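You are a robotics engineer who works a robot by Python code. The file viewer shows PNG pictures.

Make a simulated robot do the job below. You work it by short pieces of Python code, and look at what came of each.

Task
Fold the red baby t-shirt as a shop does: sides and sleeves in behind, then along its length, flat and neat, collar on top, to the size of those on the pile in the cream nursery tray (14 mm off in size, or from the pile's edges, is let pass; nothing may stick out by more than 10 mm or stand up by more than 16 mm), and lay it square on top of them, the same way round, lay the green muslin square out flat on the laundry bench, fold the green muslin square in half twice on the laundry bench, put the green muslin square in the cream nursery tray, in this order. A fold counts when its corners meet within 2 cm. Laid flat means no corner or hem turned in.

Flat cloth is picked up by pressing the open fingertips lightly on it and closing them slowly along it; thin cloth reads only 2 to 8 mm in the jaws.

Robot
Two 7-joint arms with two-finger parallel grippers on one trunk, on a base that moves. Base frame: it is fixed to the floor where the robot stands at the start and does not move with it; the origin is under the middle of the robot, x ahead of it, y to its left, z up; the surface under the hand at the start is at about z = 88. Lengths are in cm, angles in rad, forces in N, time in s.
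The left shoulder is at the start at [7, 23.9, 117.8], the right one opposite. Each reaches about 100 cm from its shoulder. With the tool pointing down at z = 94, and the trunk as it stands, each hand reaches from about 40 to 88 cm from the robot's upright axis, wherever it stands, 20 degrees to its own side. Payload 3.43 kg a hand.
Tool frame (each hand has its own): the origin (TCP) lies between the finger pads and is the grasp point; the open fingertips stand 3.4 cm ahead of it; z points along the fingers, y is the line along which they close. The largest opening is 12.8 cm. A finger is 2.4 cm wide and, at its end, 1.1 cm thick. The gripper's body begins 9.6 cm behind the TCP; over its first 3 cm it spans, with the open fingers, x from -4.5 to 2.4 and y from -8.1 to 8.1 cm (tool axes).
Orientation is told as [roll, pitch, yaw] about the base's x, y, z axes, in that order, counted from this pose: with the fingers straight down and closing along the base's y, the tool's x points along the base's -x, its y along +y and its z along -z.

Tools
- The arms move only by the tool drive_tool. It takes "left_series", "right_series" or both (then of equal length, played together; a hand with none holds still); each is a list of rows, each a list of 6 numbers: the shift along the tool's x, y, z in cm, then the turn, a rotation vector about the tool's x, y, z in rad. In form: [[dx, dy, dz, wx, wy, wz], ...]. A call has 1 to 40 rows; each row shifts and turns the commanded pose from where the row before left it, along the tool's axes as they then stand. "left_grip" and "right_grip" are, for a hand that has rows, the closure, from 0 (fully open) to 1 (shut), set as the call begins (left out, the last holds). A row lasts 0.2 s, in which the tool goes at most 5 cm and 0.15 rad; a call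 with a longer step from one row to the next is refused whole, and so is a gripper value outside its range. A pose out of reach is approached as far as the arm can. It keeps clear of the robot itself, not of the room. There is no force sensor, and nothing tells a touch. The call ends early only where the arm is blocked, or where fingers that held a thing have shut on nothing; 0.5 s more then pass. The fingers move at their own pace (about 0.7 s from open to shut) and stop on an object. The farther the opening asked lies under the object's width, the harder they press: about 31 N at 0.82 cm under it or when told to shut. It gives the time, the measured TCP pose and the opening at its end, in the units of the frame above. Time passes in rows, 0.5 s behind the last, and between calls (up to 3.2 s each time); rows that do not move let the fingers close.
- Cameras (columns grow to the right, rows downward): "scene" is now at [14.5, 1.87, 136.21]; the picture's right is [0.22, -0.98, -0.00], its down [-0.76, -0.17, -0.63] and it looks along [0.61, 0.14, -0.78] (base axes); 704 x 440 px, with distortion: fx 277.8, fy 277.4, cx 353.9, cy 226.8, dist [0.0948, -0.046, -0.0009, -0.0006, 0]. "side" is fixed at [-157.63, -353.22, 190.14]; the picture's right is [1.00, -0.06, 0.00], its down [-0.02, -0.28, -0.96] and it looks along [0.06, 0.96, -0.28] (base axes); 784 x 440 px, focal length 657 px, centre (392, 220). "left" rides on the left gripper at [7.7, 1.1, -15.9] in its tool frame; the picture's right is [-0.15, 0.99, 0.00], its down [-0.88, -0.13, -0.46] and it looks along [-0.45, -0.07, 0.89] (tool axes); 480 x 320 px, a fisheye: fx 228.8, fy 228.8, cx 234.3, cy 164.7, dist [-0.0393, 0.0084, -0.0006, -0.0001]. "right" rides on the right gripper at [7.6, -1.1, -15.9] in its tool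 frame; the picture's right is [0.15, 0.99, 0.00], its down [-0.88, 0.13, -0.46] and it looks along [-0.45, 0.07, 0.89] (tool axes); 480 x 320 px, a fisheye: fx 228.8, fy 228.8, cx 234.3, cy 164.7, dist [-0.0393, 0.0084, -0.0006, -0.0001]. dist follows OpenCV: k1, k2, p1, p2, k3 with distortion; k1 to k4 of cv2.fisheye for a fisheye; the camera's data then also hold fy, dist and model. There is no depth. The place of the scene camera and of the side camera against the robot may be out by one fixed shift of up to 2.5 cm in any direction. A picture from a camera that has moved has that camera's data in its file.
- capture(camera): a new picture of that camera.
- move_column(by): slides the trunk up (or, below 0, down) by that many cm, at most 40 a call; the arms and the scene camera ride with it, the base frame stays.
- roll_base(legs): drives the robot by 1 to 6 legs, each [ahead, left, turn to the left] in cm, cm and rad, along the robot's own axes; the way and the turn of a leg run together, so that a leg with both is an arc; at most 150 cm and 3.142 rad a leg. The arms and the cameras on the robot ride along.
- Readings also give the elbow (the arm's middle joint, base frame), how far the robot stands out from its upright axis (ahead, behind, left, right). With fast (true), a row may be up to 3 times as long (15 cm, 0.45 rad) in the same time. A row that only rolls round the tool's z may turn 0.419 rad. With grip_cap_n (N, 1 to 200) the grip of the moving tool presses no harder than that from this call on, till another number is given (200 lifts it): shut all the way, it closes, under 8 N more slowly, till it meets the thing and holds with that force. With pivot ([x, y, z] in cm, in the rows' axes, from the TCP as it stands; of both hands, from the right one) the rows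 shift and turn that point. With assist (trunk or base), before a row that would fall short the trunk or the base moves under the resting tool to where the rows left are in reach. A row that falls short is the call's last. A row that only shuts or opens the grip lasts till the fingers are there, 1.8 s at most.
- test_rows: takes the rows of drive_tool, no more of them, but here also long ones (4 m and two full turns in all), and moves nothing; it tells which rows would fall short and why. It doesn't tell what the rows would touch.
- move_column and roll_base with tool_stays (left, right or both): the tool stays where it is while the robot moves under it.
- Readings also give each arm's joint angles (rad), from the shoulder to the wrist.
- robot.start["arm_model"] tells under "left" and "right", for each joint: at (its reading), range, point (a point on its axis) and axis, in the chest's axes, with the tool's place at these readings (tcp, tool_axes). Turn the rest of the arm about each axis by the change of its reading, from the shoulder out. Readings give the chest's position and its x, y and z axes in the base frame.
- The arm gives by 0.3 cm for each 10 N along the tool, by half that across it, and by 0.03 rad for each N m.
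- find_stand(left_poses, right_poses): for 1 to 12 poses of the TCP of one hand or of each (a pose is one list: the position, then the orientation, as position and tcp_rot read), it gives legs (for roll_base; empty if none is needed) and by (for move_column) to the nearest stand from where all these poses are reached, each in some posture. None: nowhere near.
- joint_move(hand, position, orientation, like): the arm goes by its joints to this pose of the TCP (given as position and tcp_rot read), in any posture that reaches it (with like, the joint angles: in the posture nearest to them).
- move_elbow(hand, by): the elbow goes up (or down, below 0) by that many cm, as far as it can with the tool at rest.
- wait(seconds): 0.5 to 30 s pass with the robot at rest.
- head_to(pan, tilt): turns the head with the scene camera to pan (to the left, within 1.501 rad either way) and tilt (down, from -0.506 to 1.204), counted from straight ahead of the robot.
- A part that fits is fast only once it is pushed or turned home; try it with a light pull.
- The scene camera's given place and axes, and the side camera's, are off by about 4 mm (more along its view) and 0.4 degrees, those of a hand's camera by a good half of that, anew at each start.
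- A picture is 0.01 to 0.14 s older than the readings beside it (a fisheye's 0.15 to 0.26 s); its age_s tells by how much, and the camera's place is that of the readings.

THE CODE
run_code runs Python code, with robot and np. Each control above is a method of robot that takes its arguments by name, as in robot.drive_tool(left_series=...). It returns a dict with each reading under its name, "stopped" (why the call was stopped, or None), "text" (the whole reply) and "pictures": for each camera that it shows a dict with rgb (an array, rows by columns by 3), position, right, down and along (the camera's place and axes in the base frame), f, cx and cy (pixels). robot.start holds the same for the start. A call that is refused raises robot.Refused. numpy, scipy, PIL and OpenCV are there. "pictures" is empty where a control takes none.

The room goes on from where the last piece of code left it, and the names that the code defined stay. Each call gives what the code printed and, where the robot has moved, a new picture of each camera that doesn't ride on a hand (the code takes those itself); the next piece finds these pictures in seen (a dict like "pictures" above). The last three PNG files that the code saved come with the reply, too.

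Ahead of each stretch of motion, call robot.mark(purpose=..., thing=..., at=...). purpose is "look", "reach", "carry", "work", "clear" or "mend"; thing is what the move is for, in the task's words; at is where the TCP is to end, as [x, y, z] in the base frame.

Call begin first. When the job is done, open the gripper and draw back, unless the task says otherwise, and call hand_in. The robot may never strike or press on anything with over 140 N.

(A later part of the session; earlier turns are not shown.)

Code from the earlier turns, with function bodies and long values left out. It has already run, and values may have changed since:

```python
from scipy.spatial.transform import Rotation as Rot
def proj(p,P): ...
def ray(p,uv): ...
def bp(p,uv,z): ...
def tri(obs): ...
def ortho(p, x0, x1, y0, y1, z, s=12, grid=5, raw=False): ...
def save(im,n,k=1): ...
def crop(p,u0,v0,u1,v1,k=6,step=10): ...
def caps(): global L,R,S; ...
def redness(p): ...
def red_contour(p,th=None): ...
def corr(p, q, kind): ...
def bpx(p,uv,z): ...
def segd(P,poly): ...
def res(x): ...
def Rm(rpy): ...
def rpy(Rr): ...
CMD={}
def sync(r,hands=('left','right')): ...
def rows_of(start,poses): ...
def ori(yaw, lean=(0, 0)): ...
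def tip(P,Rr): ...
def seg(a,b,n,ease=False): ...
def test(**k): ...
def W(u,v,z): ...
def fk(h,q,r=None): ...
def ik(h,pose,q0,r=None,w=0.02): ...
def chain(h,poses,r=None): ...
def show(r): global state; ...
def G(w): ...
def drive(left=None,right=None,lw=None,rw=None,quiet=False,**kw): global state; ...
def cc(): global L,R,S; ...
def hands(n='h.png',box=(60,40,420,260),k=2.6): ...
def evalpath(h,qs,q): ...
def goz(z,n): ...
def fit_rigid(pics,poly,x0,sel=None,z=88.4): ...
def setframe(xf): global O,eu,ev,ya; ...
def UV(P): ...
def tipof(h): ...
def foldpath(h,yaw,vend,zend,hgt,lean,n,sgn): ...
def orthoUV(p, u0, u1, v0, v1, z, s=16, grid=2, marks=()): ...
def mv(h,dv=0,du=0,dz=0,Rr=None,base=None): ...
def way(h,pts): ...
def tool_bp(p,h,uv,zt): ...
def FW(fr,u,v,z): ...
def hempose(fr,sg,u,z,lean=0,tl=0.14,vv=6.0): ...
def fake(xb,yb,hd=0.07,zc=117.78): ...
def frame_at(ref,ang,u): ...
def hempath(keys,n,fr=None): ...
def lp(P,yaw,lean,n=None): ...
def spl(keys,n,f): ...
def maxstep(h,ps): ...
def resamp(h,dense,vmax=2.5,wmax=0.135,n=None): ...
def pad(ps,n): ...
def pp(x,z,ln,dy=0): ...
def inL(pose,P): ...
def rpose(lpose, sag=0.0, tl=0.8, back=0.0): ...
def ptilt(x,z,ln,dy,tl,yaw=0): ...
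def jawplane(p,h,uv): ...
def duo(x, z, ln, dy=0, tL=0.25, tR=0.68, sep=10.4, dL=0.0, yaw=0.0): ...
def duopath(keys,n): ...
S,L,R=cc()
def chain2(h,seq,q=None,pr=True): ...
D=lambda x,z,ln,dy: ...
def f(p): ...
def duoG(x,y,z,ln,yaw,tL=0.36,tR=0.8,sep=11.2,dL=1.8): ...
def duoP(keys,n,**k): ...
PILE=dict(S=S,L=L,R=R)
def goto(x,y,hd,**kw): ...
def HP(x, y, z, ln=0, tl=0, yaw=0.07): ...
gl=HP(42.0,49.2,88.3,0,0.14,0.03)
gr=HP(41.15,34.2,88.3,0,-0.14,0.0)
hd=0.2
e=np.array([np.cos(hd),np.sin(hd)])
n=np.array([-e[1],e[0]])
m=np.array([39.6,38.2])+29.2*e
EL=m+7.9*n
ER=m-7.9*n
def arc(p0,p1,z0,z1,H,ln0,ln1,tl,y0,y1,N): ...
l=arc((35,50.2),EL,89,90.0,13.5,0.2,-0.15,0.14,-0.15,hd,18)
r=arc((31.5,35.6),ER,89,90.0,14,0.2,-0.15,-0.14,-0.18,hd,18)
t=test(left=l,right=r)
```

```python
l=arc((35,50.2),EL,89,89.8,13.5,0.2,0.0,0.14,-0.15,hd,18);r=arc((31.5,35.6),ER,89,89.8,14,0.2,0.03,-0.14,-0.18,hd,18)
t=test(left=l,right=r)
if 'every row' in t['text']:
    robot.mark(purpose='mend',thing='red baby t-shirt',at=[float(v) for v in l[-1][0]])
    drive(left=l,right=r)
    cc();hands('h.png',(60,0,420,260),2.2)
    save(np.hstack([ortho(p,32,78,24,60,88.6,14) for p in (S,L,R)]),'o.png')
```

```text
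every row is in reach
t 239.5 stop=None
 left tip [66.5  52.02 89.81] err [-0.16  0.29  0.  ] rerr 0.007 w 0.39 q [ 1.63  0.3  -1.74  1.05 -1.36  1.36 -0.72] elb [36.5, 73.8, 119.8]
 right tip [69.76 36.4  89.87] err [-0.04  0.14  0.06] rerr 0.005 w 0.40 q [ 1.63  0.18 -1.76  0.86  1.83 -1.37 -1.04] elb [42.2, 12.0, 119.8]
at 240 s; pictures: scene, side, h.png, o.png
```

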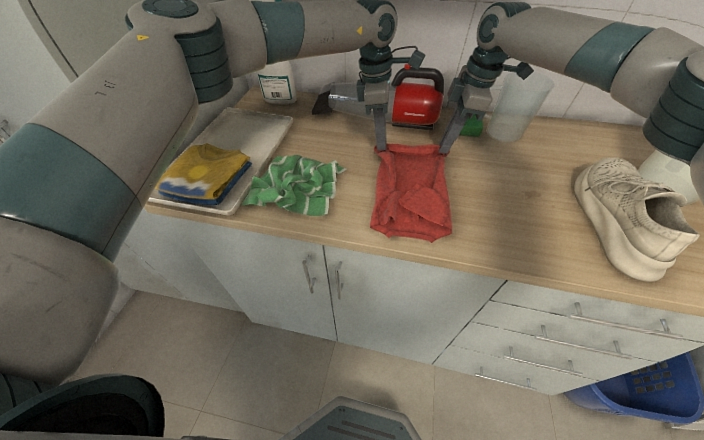

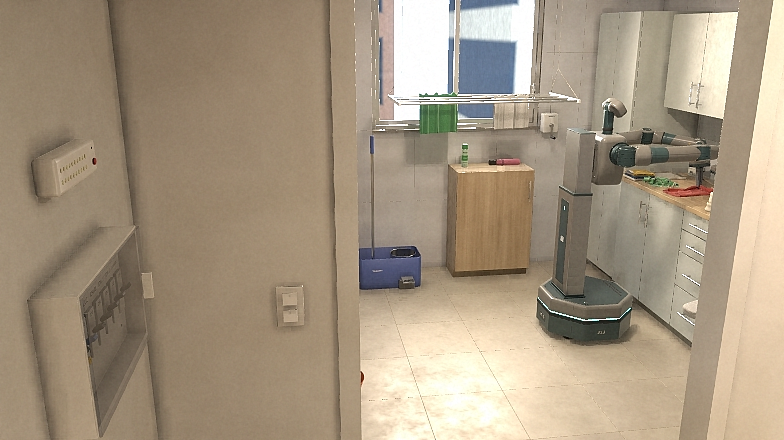

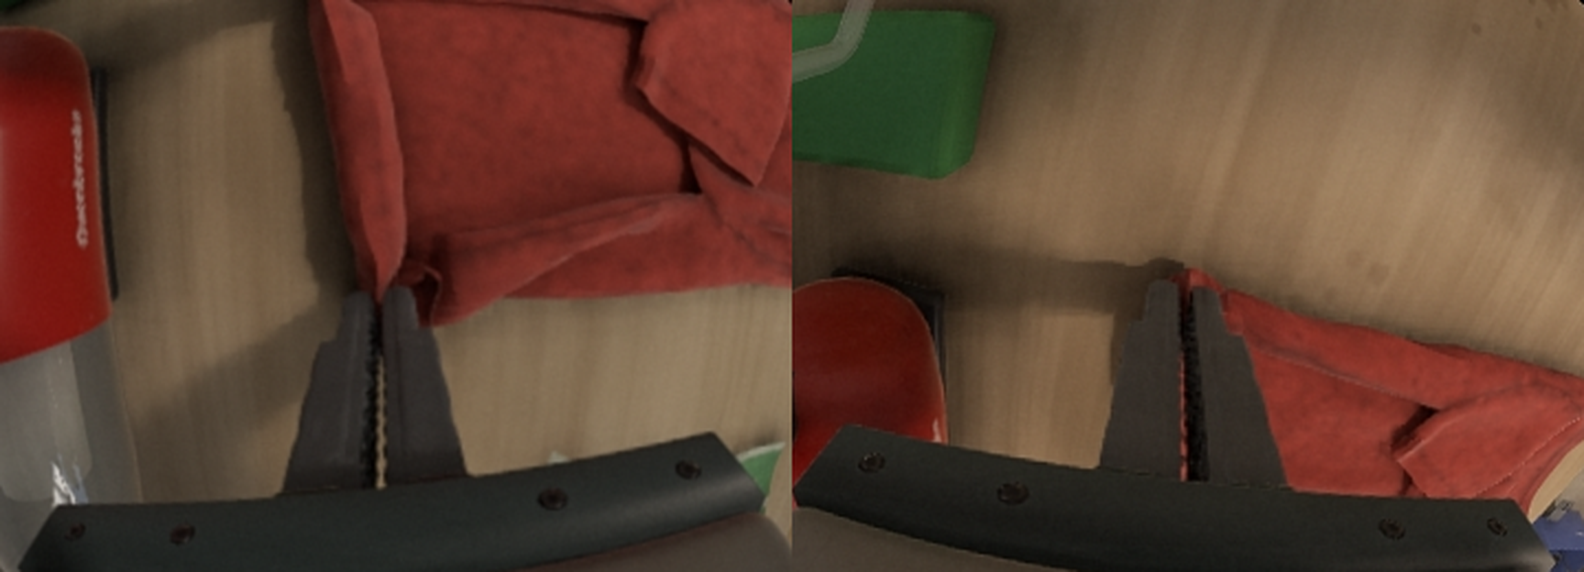

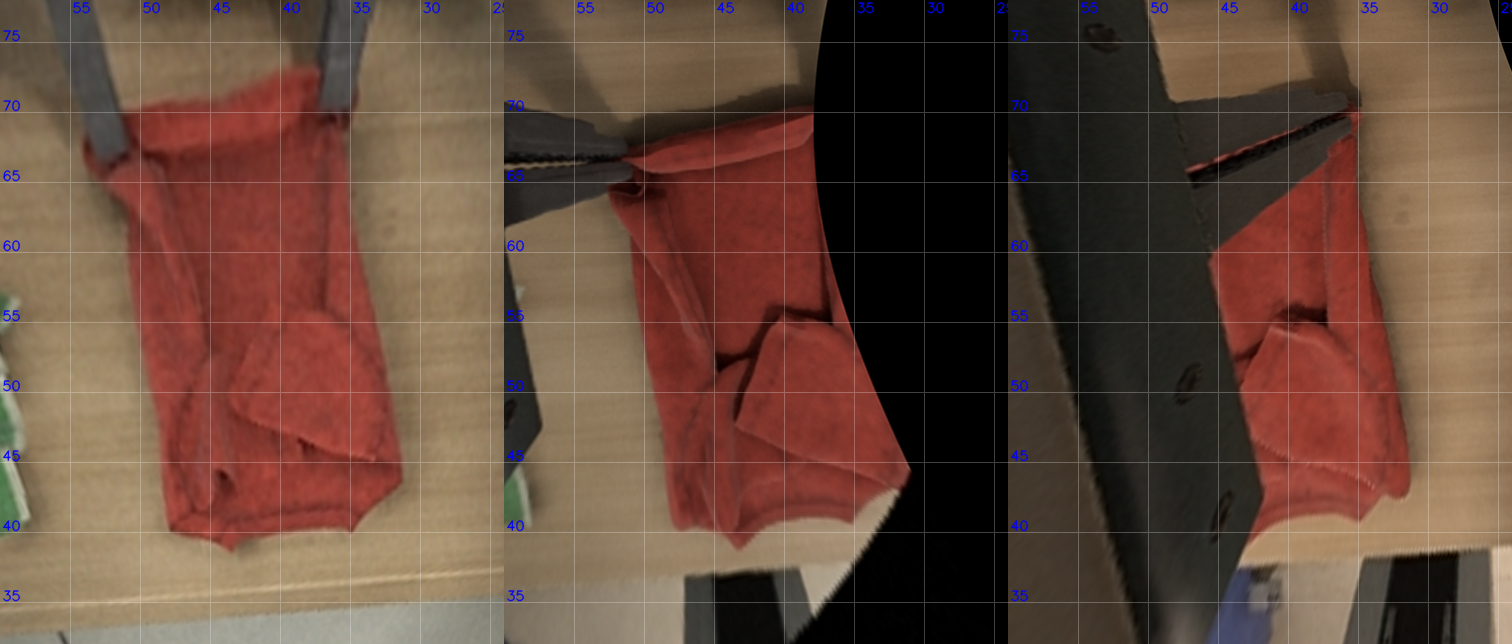

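```python
save(ortho(S,34,76,26,58,88.8,26),'a1.png')
save(ortho(L,34,76,26,58,88.8,26),'a2.png')
save(ortho(R,34,76,26,58,88.8,26),'a3.png')
import os;print(sorted(os.listdir('.'))[:200])
```

```text
['.link', '.mark', '.new', '.shown', 'a.png', 'a1.png', 'a2.png', 'a3.png', 'a_left.png', 'a_right.png', 'a_scene.png', 'b.png', 'c.png', 'h.png', 'now.json', 'o.png', 'o1.png', 'o2.png', 'pics', 'printed.txt', 's.png']
at 240 s; pictures: a1.png, a2.png, a3.png
```

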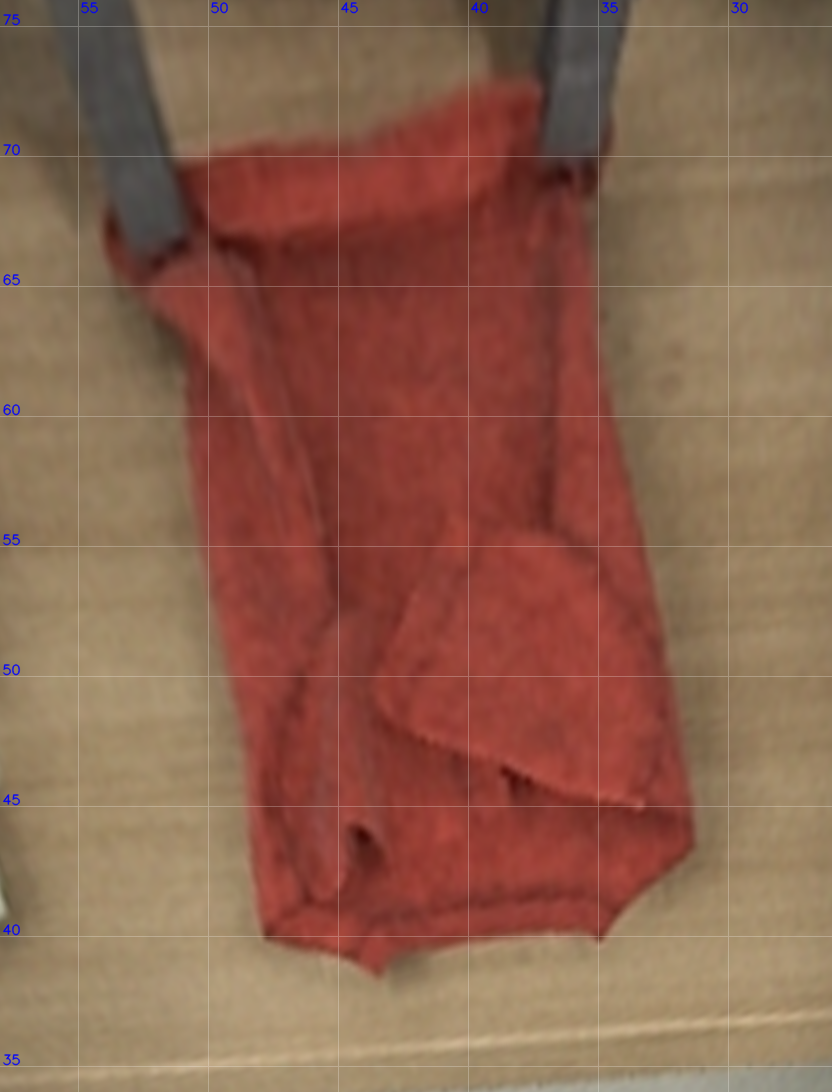

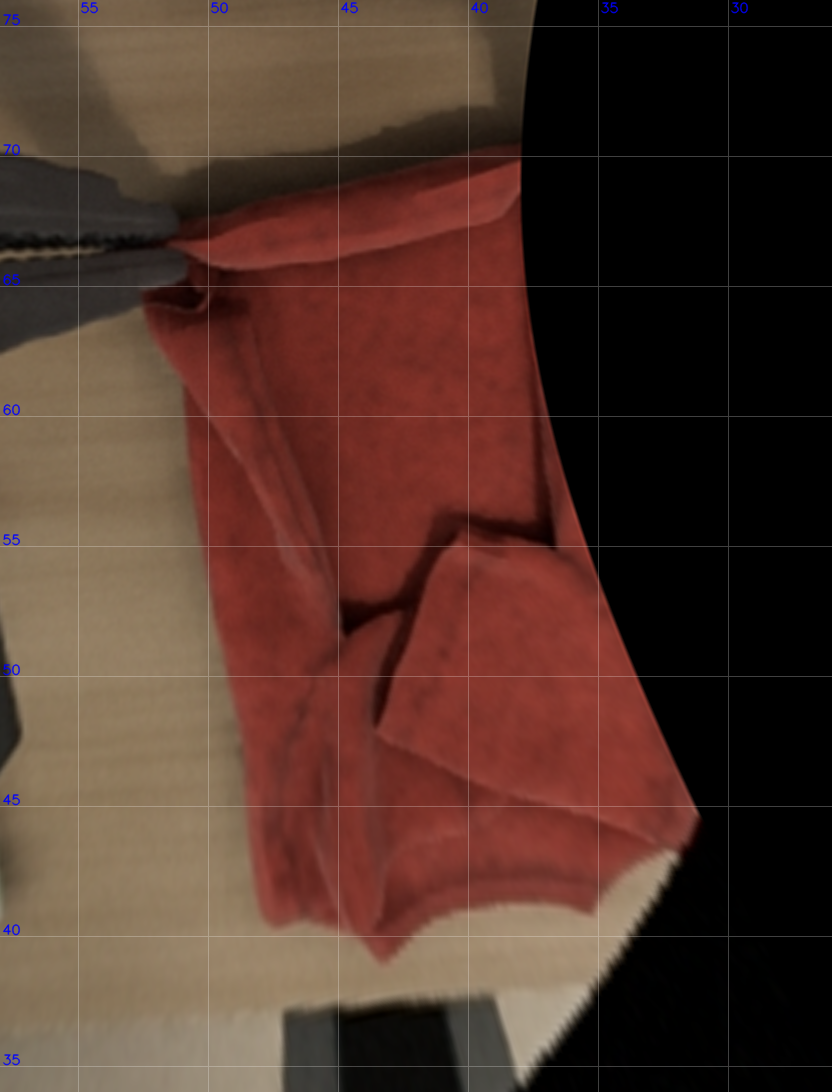

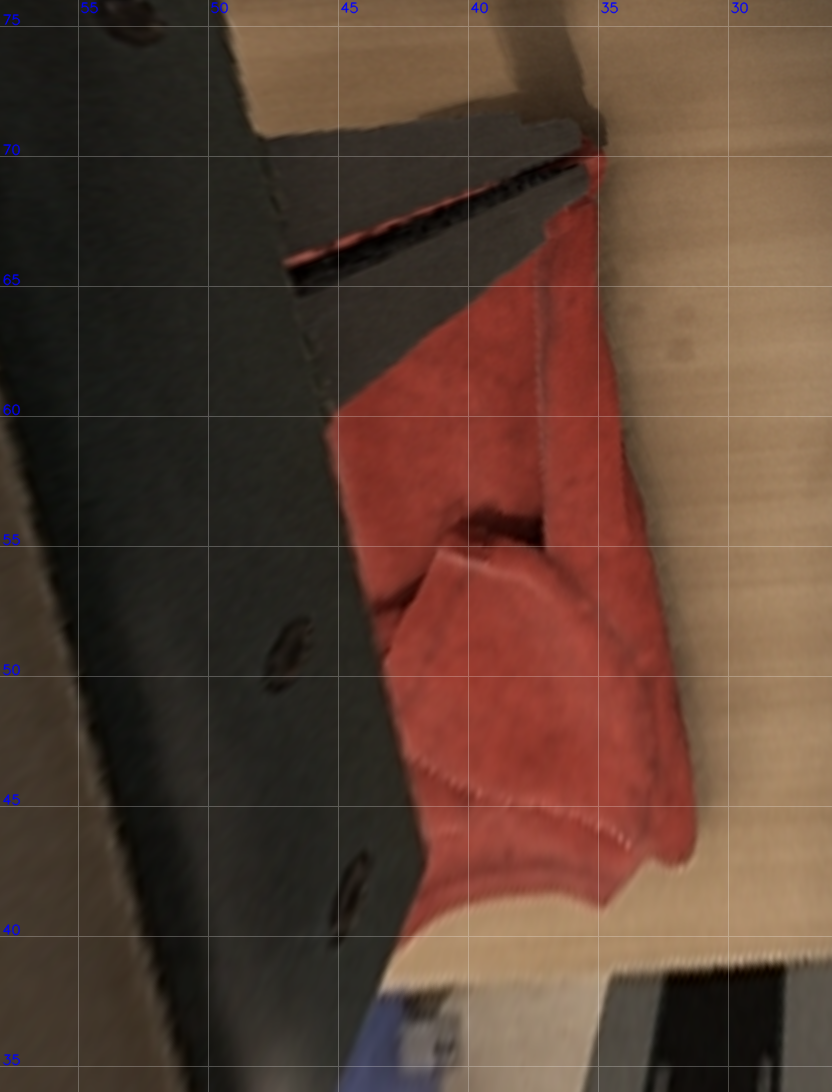

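```python
drive(left=[CMD['left']],right=[CMD['right']],lw=2.4,rw=2.4,quiet=True)
def sw(E,tl): return [(HP(*(E+1.5*e),89.2,0.1,tl,hd),2),(HP(*(E+4.2*e),88.9,0.22,tl,hd),3),(HP(*(E+4.6*e),91.5,0.25,tl,hd),1),(HP(*(E+1.0*e),96,0.2,tl,hd-0.15),2)]
l=way('left',sw(EL,0.14));r=way('right',sw(ER,-0.14))
t=test(left=l,right=r)
if 'every row' in t['text']:
    drive(left=l,right=r)
    cc();hands('h.png',(60,0,420,260),2.2)
    save(np.hstack([ortho(p,34,80,24,60,88.6,14) for p in (S,L,R)]),'o.png')
```

```text
every row is in reach
t 243.2 stop=None
 left tip [67.53 52.33 95.98] err [-0.1   0.38 -0.02] rerr 0.003 w 2.38 q [ 1.74  0.38 -1.75  1.25 -1.45  1.27 -0.75] elb [35.0, 76.9, 124.0]
 right tip [70.67 36.59 96.05] err [-0.11  0.13  0.05] rerr 0.005 w 2.40 q [ 1.74  0.27 -1.78  1.12  1.72 -1.26 -0.72] elb [41.5, 8.1, 124.4]
at 243 s; pictures: scene, side, h.png, o.png
```

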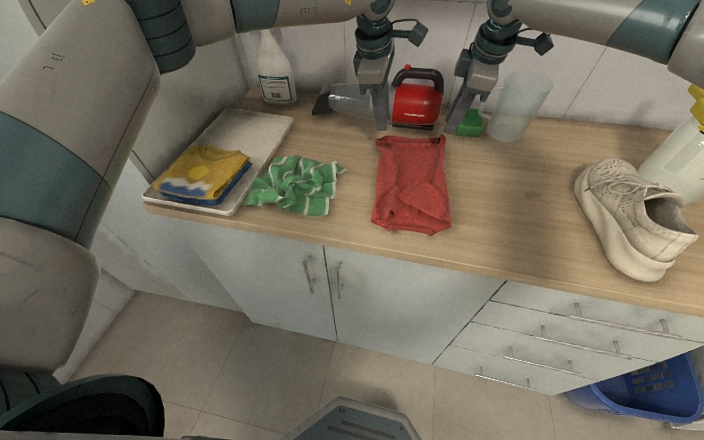

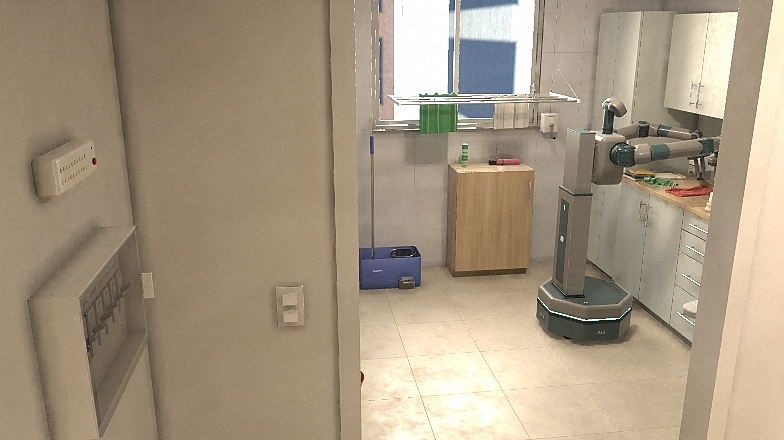

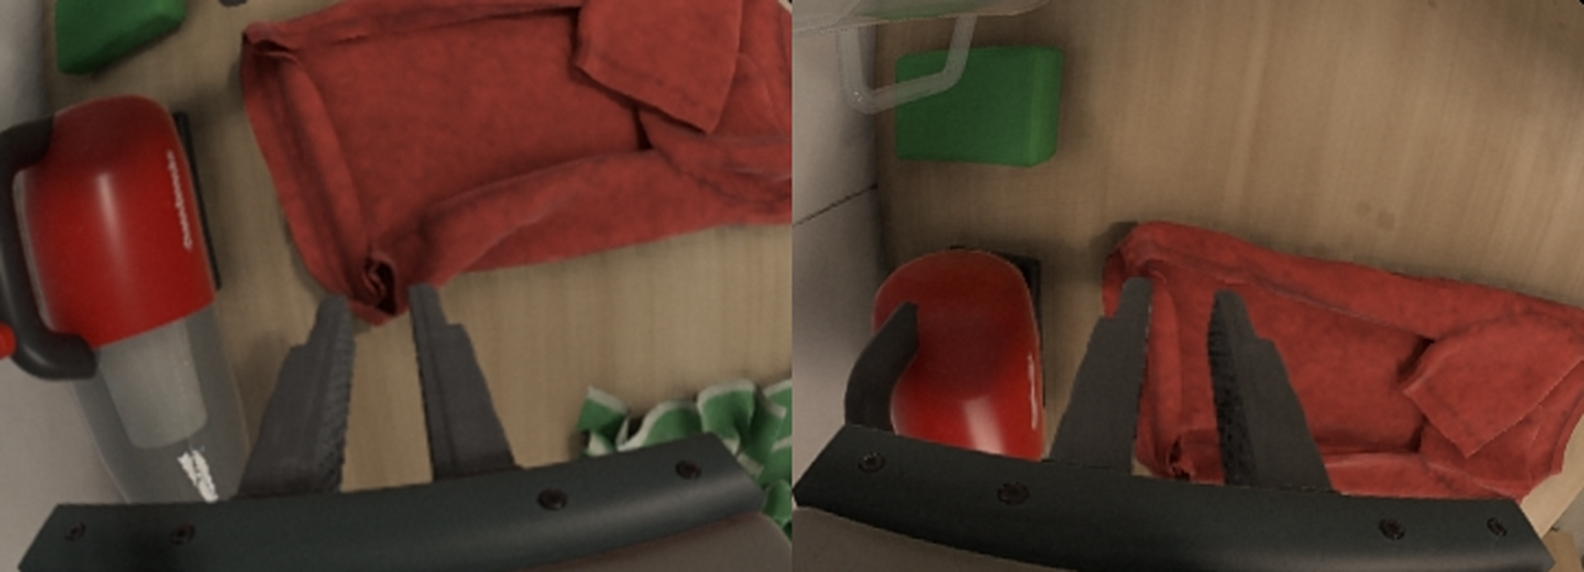

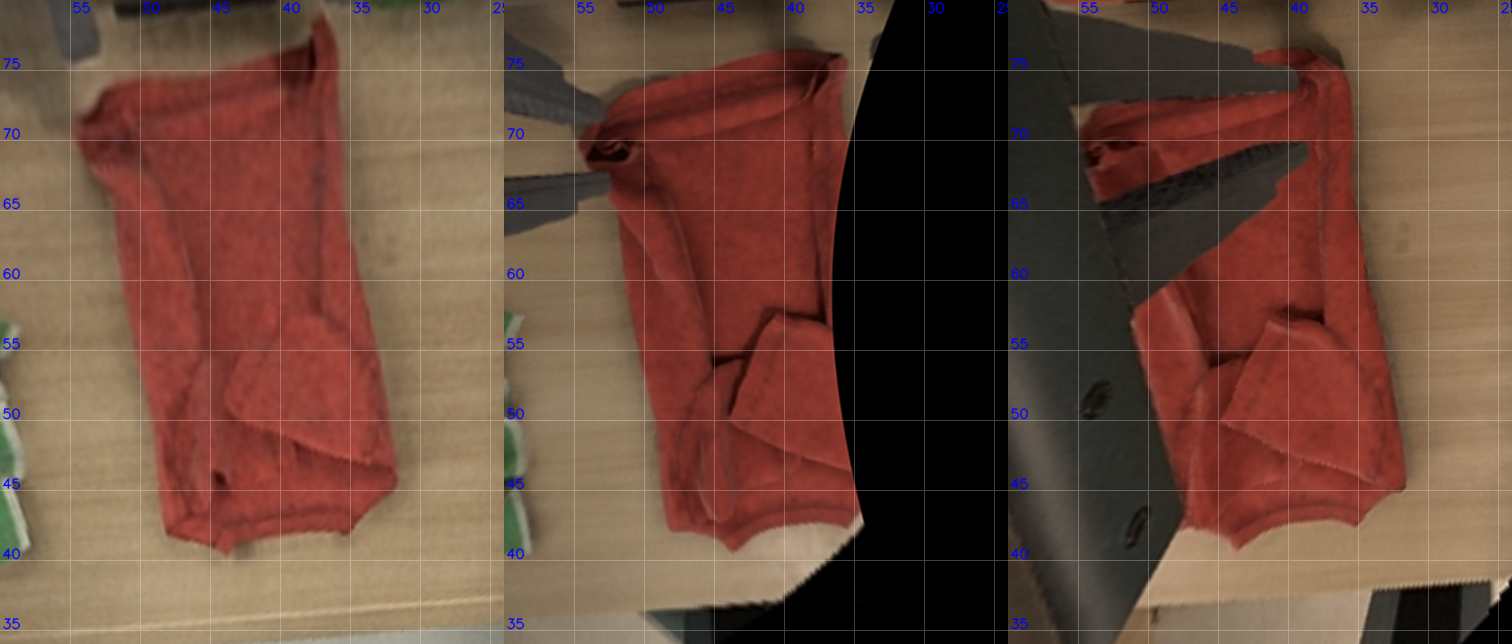

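```python
save(crop(L,160,0,290,160,7),'a1.png')
save(crop(R,190,90,310,225,8),'a2.png')
save(crop(S,365,125,460,240,9),'a3.png')
```

```text
at 243 s; pictures: a1.png, a2.png, a3.png
```

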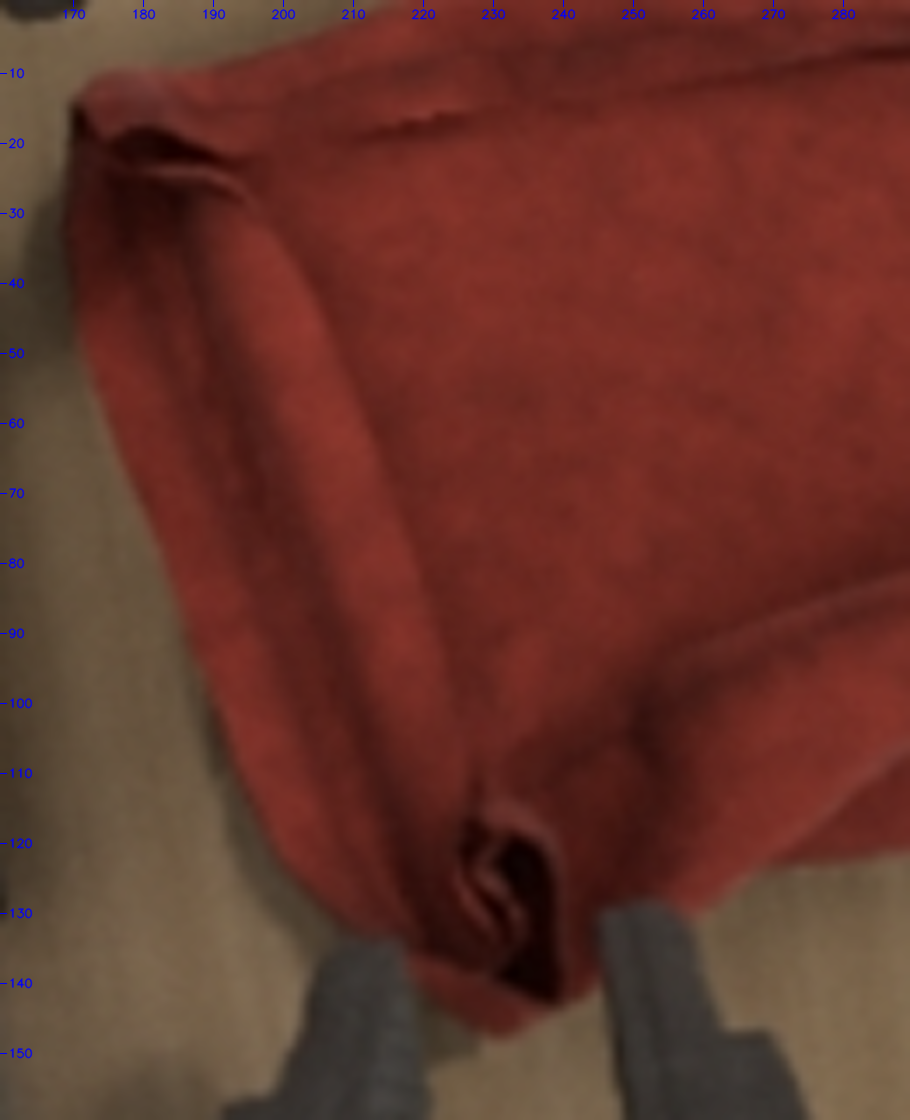

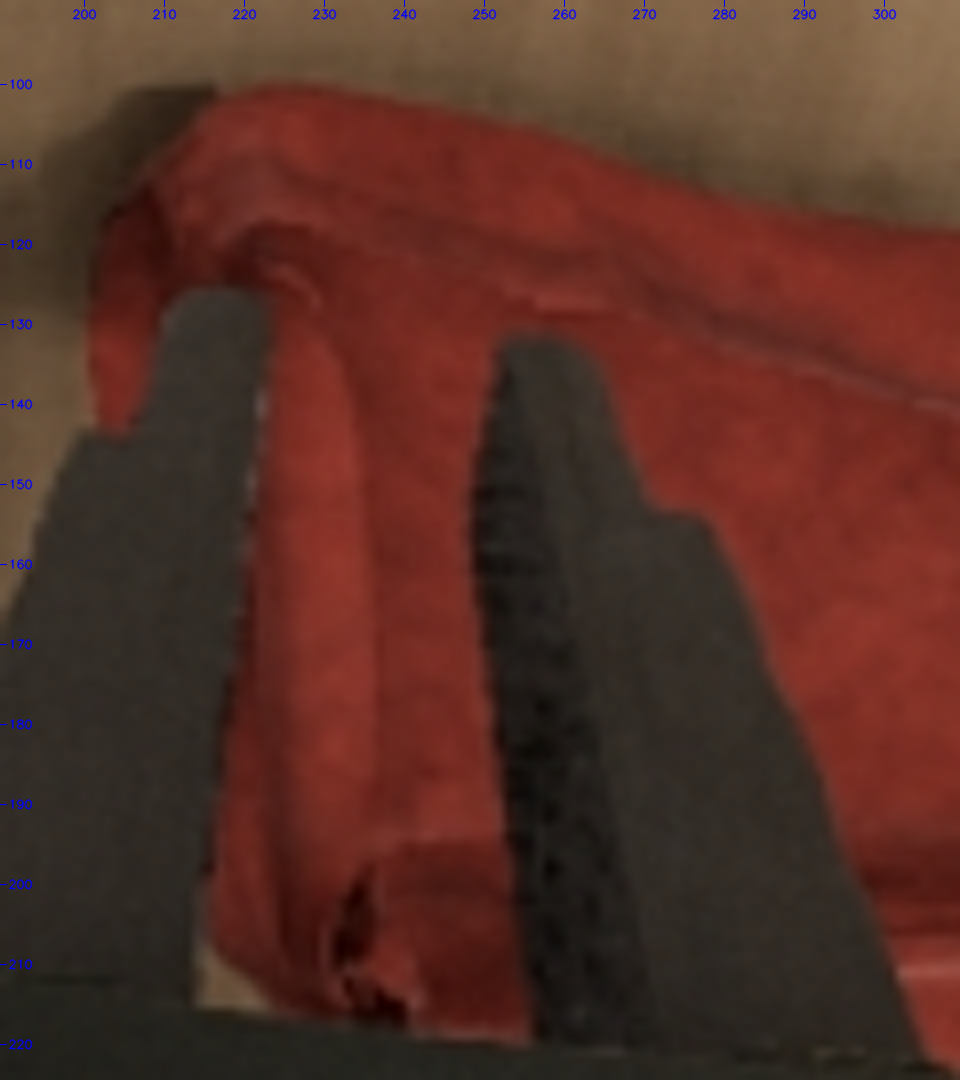

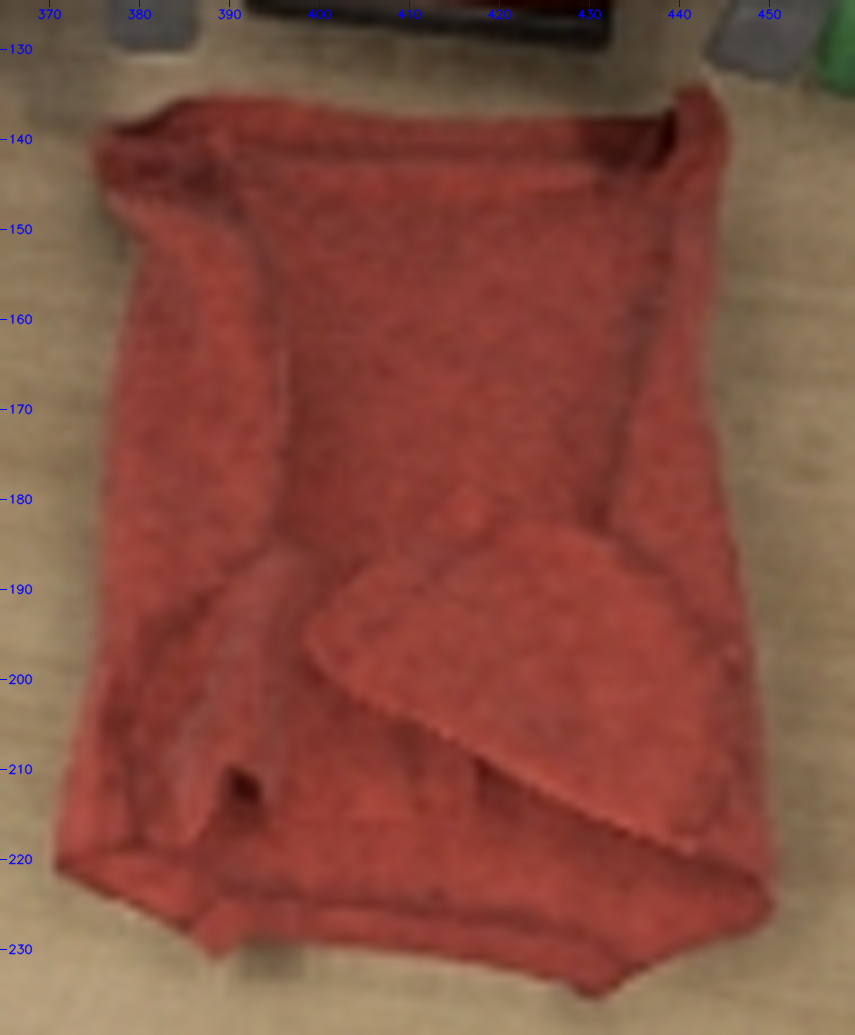

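```python
def SF(fr,s,t): return np.array(fr[:2])+s*np.array([np.cos(fr[2]),np.sin(fr[2])])+t*np.array([-np.sin(fr[2]),np.cos(fr[2])])
f0=(41.4,39.45,0.19);f1=(35.3,39.0,0.07)
pl0,pr0,pl1,pr1=SF(f0,5.5,6.6),SF(f0,6,-6.6),SF(f1,5.5,6.6),SF(f1,6,-6.6)
l=spl([[*tipof('left'),0.2,0.05],[57,49.5,97,0.1,0.12],[47.2,47.3,93.5,0,0.19],[*pl0,90,0,0.19]],8,lambda p:HP(p[0],p[1],p[2],p[3],0.14,p[4]))
r=spl([[*tipof('right'),0.2,0.05],[60,35.3,97,0.1,0.12],[50.2,34.3,93.5,0,0.19],[*pr0,90,0,0.19]],8,lambda p:HP(p[0],p[1],p[2],p[3],-0.14,p[4]))
l+=seg(l[-1],HP(*pl0,88.4,0,0.14,0.19),2);r+=seg(r[-1],HP(*pr0,88.4,0,-0.14,0.19),2)
l+=[l[-1]];r+=[r[-1]]
l+=seg(l[-1],HP(*pl1,88.4,0,0.14,0.07),6,True);r+=seg(r[-1],HP(*pr1,88.4,0,-0.14,0.07),6,True)
l+=[l[-1]];r+=[r[-1]]
l+=seg(l[-1],HP(pl1[0]+0.3,pl1[1]+0.5,93.5,0,0.14,0.07),2);r+=seg(r[-1],HP(pr1[0]+0.3,pr1[1],93.5,0,-0.14,0.07),2)
t=test(left=l,right=r)
if 'every row' in t['text']:
    robot.mark(purpose='mend',thing='red baby t-shirt',at=[float(v) for v in l[-3][0]])
    drive(left=l,right=r)
    cc();hands('h.png',(60,0,420,260),2.2)
    save(np.hstack([ortho(p,30,76,22,58,88.6,14) for p in (S,L,R)]),'o.png')
```

```text
every row is in reach
t 247.8 stop=None
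 left tip [40.56 46.72 93.48] err [-0.05  0.28 -0.03] rerr 0.009 w 2.38 q [ 1.79  0.54 -1.78  2.07 -1.44  1.25 -0.08] elb [31.6, 83.0, 125.8]
 right tip [41.95 32.9  93.55] err [-0.09  0.07  0.05] rerr 0.003 w 2.40 q [ 1.83  0.55 -1.82  2.07  1.72 -1.23 -0.1 ] elb [37.8, -3.8, 126.8]
at 248 s; pictures: scene, side, h.png, o.png
```

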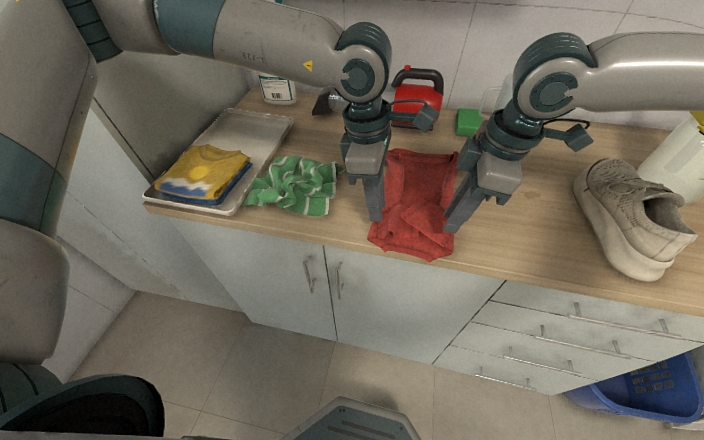

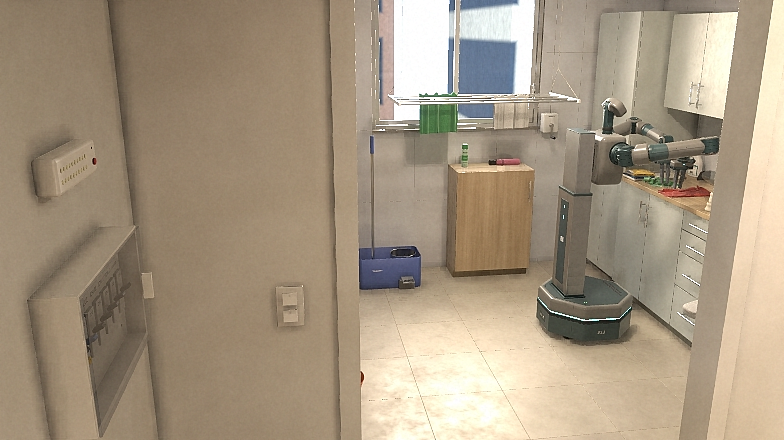

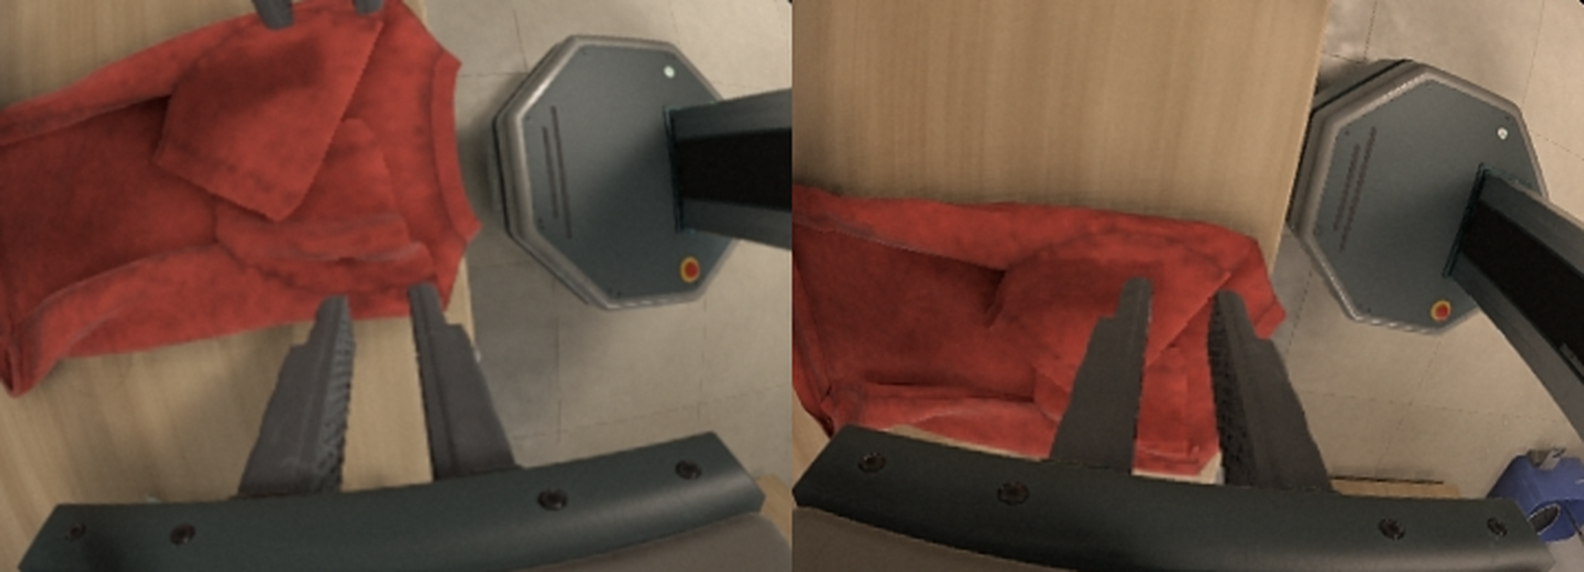

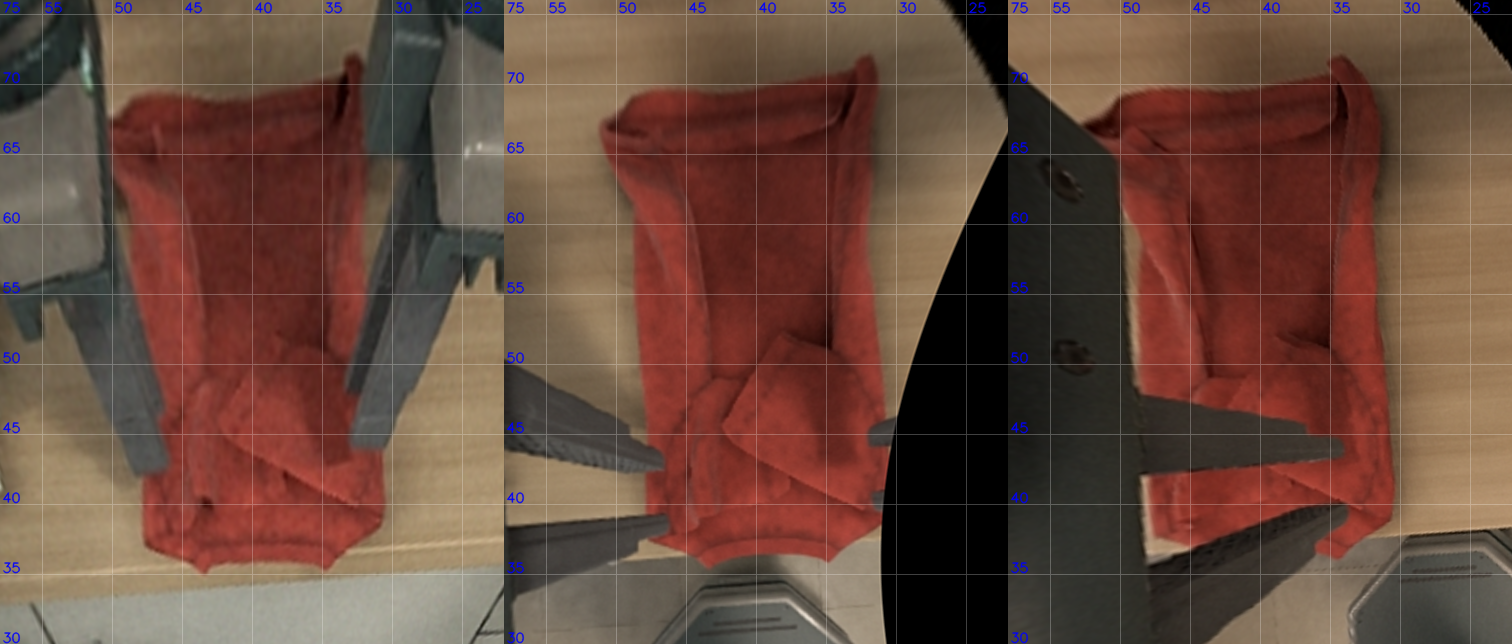

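```python
def YP(x,y,z,ly=0,lx=0,yaw=0.07):
    # closing across the strip (camera toward robot); ly>0: body leans to +y; lx>0: body leans toward robot
    e_=np.array([np.cos(yaw),np.sin(yaw)]);n_=np.array([-e_[1],e_[0]])
    return tip([x,y,z],ori(yaw,ly*n_)@Rot.from_rotvec([0,lx,0]).as_matrix())
print(np.round(YP(0,0,0,0,0.2)[1],2))
def blend(h,keys,Rend,n):
    a=CMD[h][1];w=Rot.from_matrix(a.T@Rend).as_rotvec()
    return spl([[*tipof(h),0]]+keys,n,lambda p:tip(p[:3],a@Rot.from_rotvec(w*np.clip(p[3],0,1)).as_matrix()))
l=blend('left',[[50,50,96.5,0.33],[60,50,96.5,0.67],[63.5,46.8,94.5,1]],YP(0,0,0)[1],12)
r=blend('right',[[42.5,32.5,95,0.33],[44.5,35,95,0.67],[46.3,39.5,93.5,1]],YP(0,0,0)[1],12)
t=test(left=l,right=r)
if 'every row' in t['text']:
    robot.mark(purpose='mend',thing='red baby t-shirt',at=[float(v) for v in r[-1][0]])
    drive(left=l,right=r,lw=3.0,rw=3.0)
    cc();hands('h.png',(100,0,380,260),2.8)
    save(np.hstack([ortho(p,30,76,22,58,88.7,14) for p in (S,L,R)]),'o.png')
```

```text
[[-0.98 -0.07 -0.2 ]
 [-0.07  1.   -0.01]
 [ 0.2   0.   -0.98]]
every row is in reach
t 250.8 stop=None
 left tip [63.38 47.11 94.47] err [-0.11  0.31 -0.03] rerr 0.002 w 2.98 q [ 1.69  0.2  -1.7   1.11 -1.42  1.53 -2.25] elb [37.5, 69.4, 122.7]
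 right tip [46.16 39.59 93.58] err [-0.14  0.1   0.08] rerr 0.003 w 3.00 q [ 1.9   0.27 -1.92  1.79  1.83 -1.26  1.43] elb [40.0, 7.69, 130.49]
at 251 s; pictures: scene, side, h.png, o.png
```

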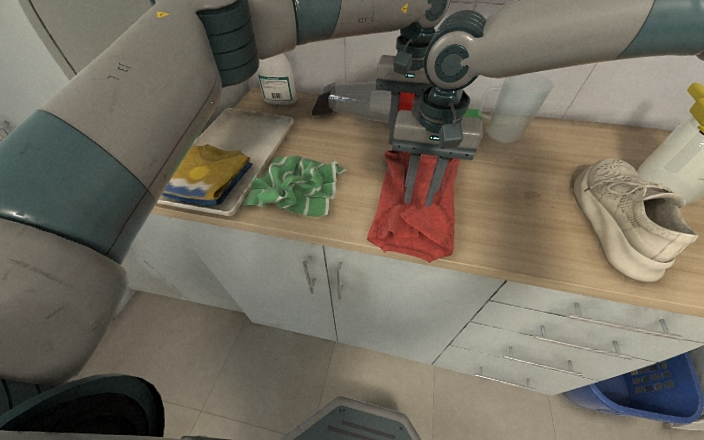

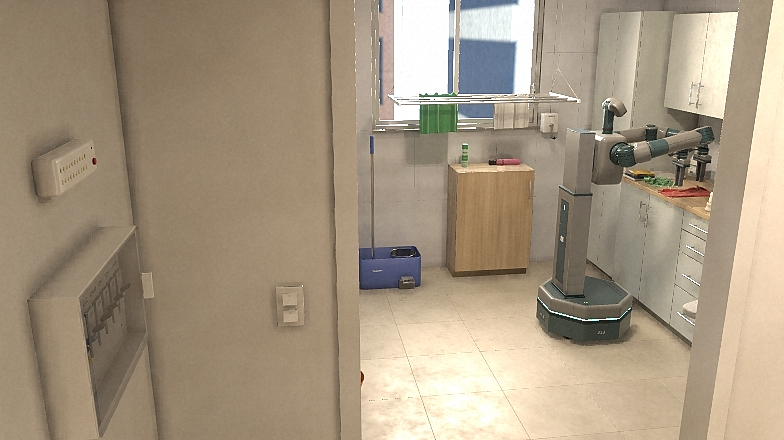

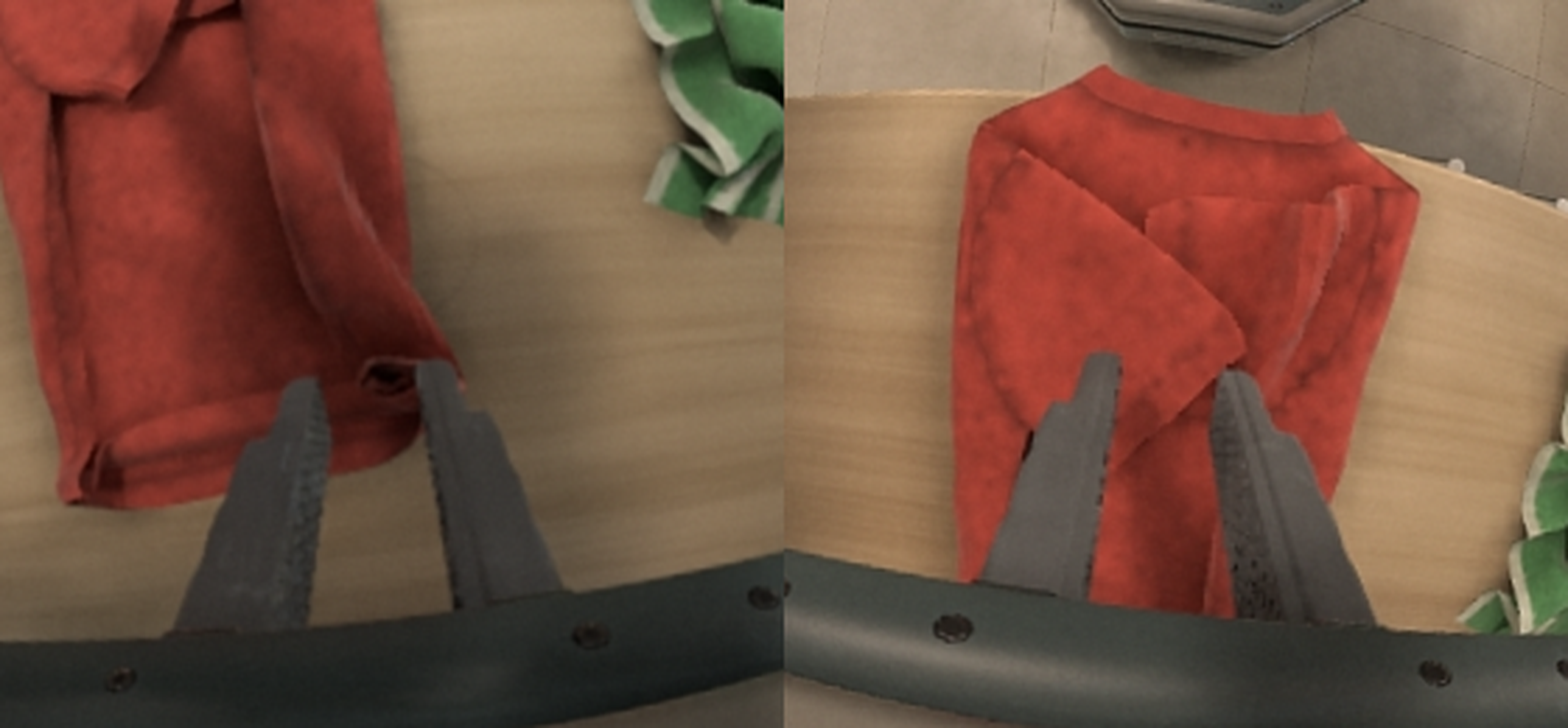

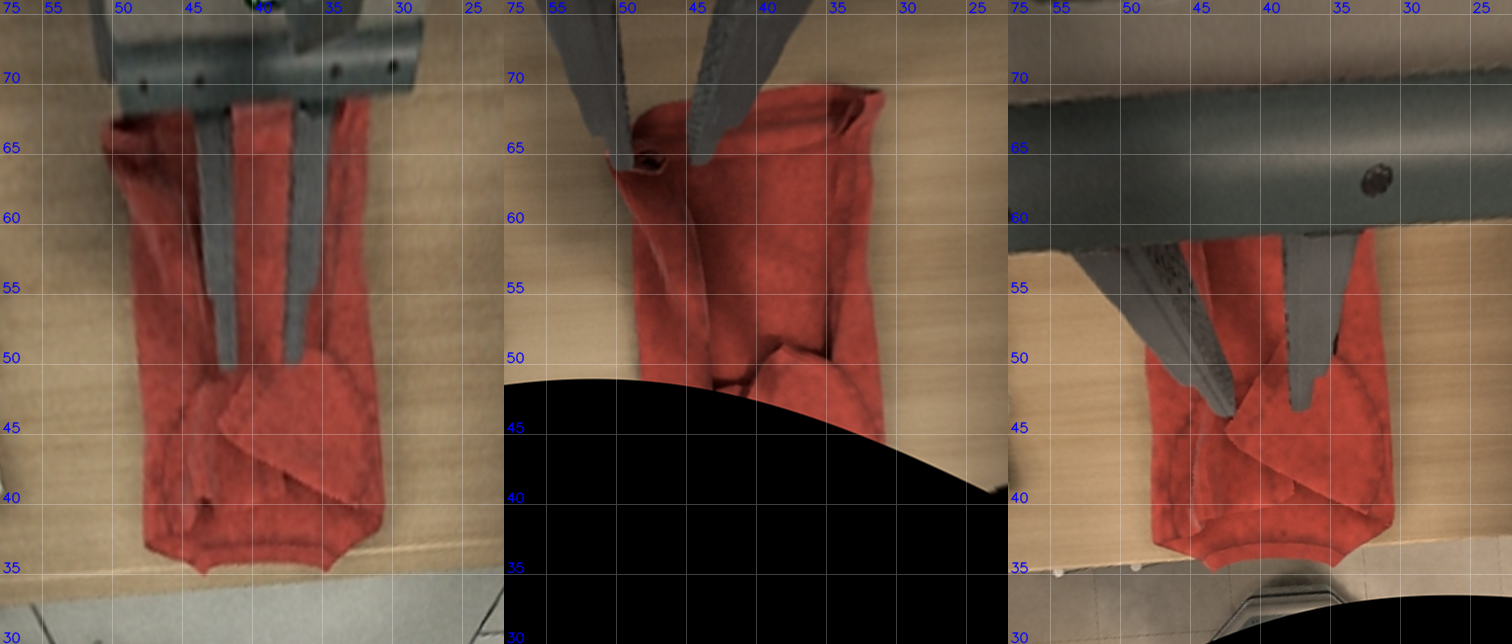

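```python
gr=YP(46.0,39.5,88.5,-0.05)
r=way('right',[(YP(46.0,39.5,90,-0.05),2),(gr,2)])
l=way('left',[(YP(61.5,47.3,91.5),4)])
t=test(left=l,right=r)
drive(left=l,right=r,lw=0.8,rw=3.0)
drive(right=[gr]*8,rw=0,grip_cap_n=7)
l=way('left',[(YP(61.2,47.3,88.8),2),(YP(66,47.2,88.7),3),(YP(70.5,47.0,88.6,0,0.05),3),(YP(70.5,47.0,91,0,0.08),1),(YP(68,46.5,94.5,0,0.05),2)])
t=test(left=l)
if 'every row' in t['text']:
    drive(left=l)
cc();hands('h.png',(100,0,380,260),2.8)
save(np.hstack([ortho(p,30,76,22,58,88.7,14) for p in (S,L,R)]),'o.png')
```

```text
every row is in reach
t 252.1 stop=None
 left tip [61.36 47.67 91.47] err [-0.14  0.36 -0.03] rerr 0.002 w 0.97 q [ 1.66  0.25 -1.72  1.23 -1.45  1.48 -2.18] elb [37.1, 71.6, 121.3]
 right tip [45.89 39.63 88.68] err [-0.12  0.15  0.18] rerr 0.006 w 3.00 q [ 1.83  0.29 -1.96  1.82  1.74 -1.16  1.46] elb [40.7, 6.9, 127.4]
t 255.4 stop=None
 left tip [61.38 47.61 91.47] err [-0.12  0.3  -0.03] rerr 0.003 w 0.97 q [ 1.66  0.25 -1.71  1.23 -1.45  1.48 -2.18] elb [37.1, 71.5, 121.3]
 right tip [45.89 39.57 88.68] err [-0.11  0.09  0.18] rerr 0.006 w 0.23 q [ 1.83  0.29 -1.96  1.82  1.74 -1.17  1.46] elb [40.8, 6.9, 127.4]
left hand would fall short: row 8, 9 (row 8: the arm is stretched; short by 0.4 cm and 0.0 rad; another posture of the arm reaches the last pose; with assist the robot looks for a place from which the rows are in reach)
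at 255 s; pictures: scene, side, h.png, o.png
```

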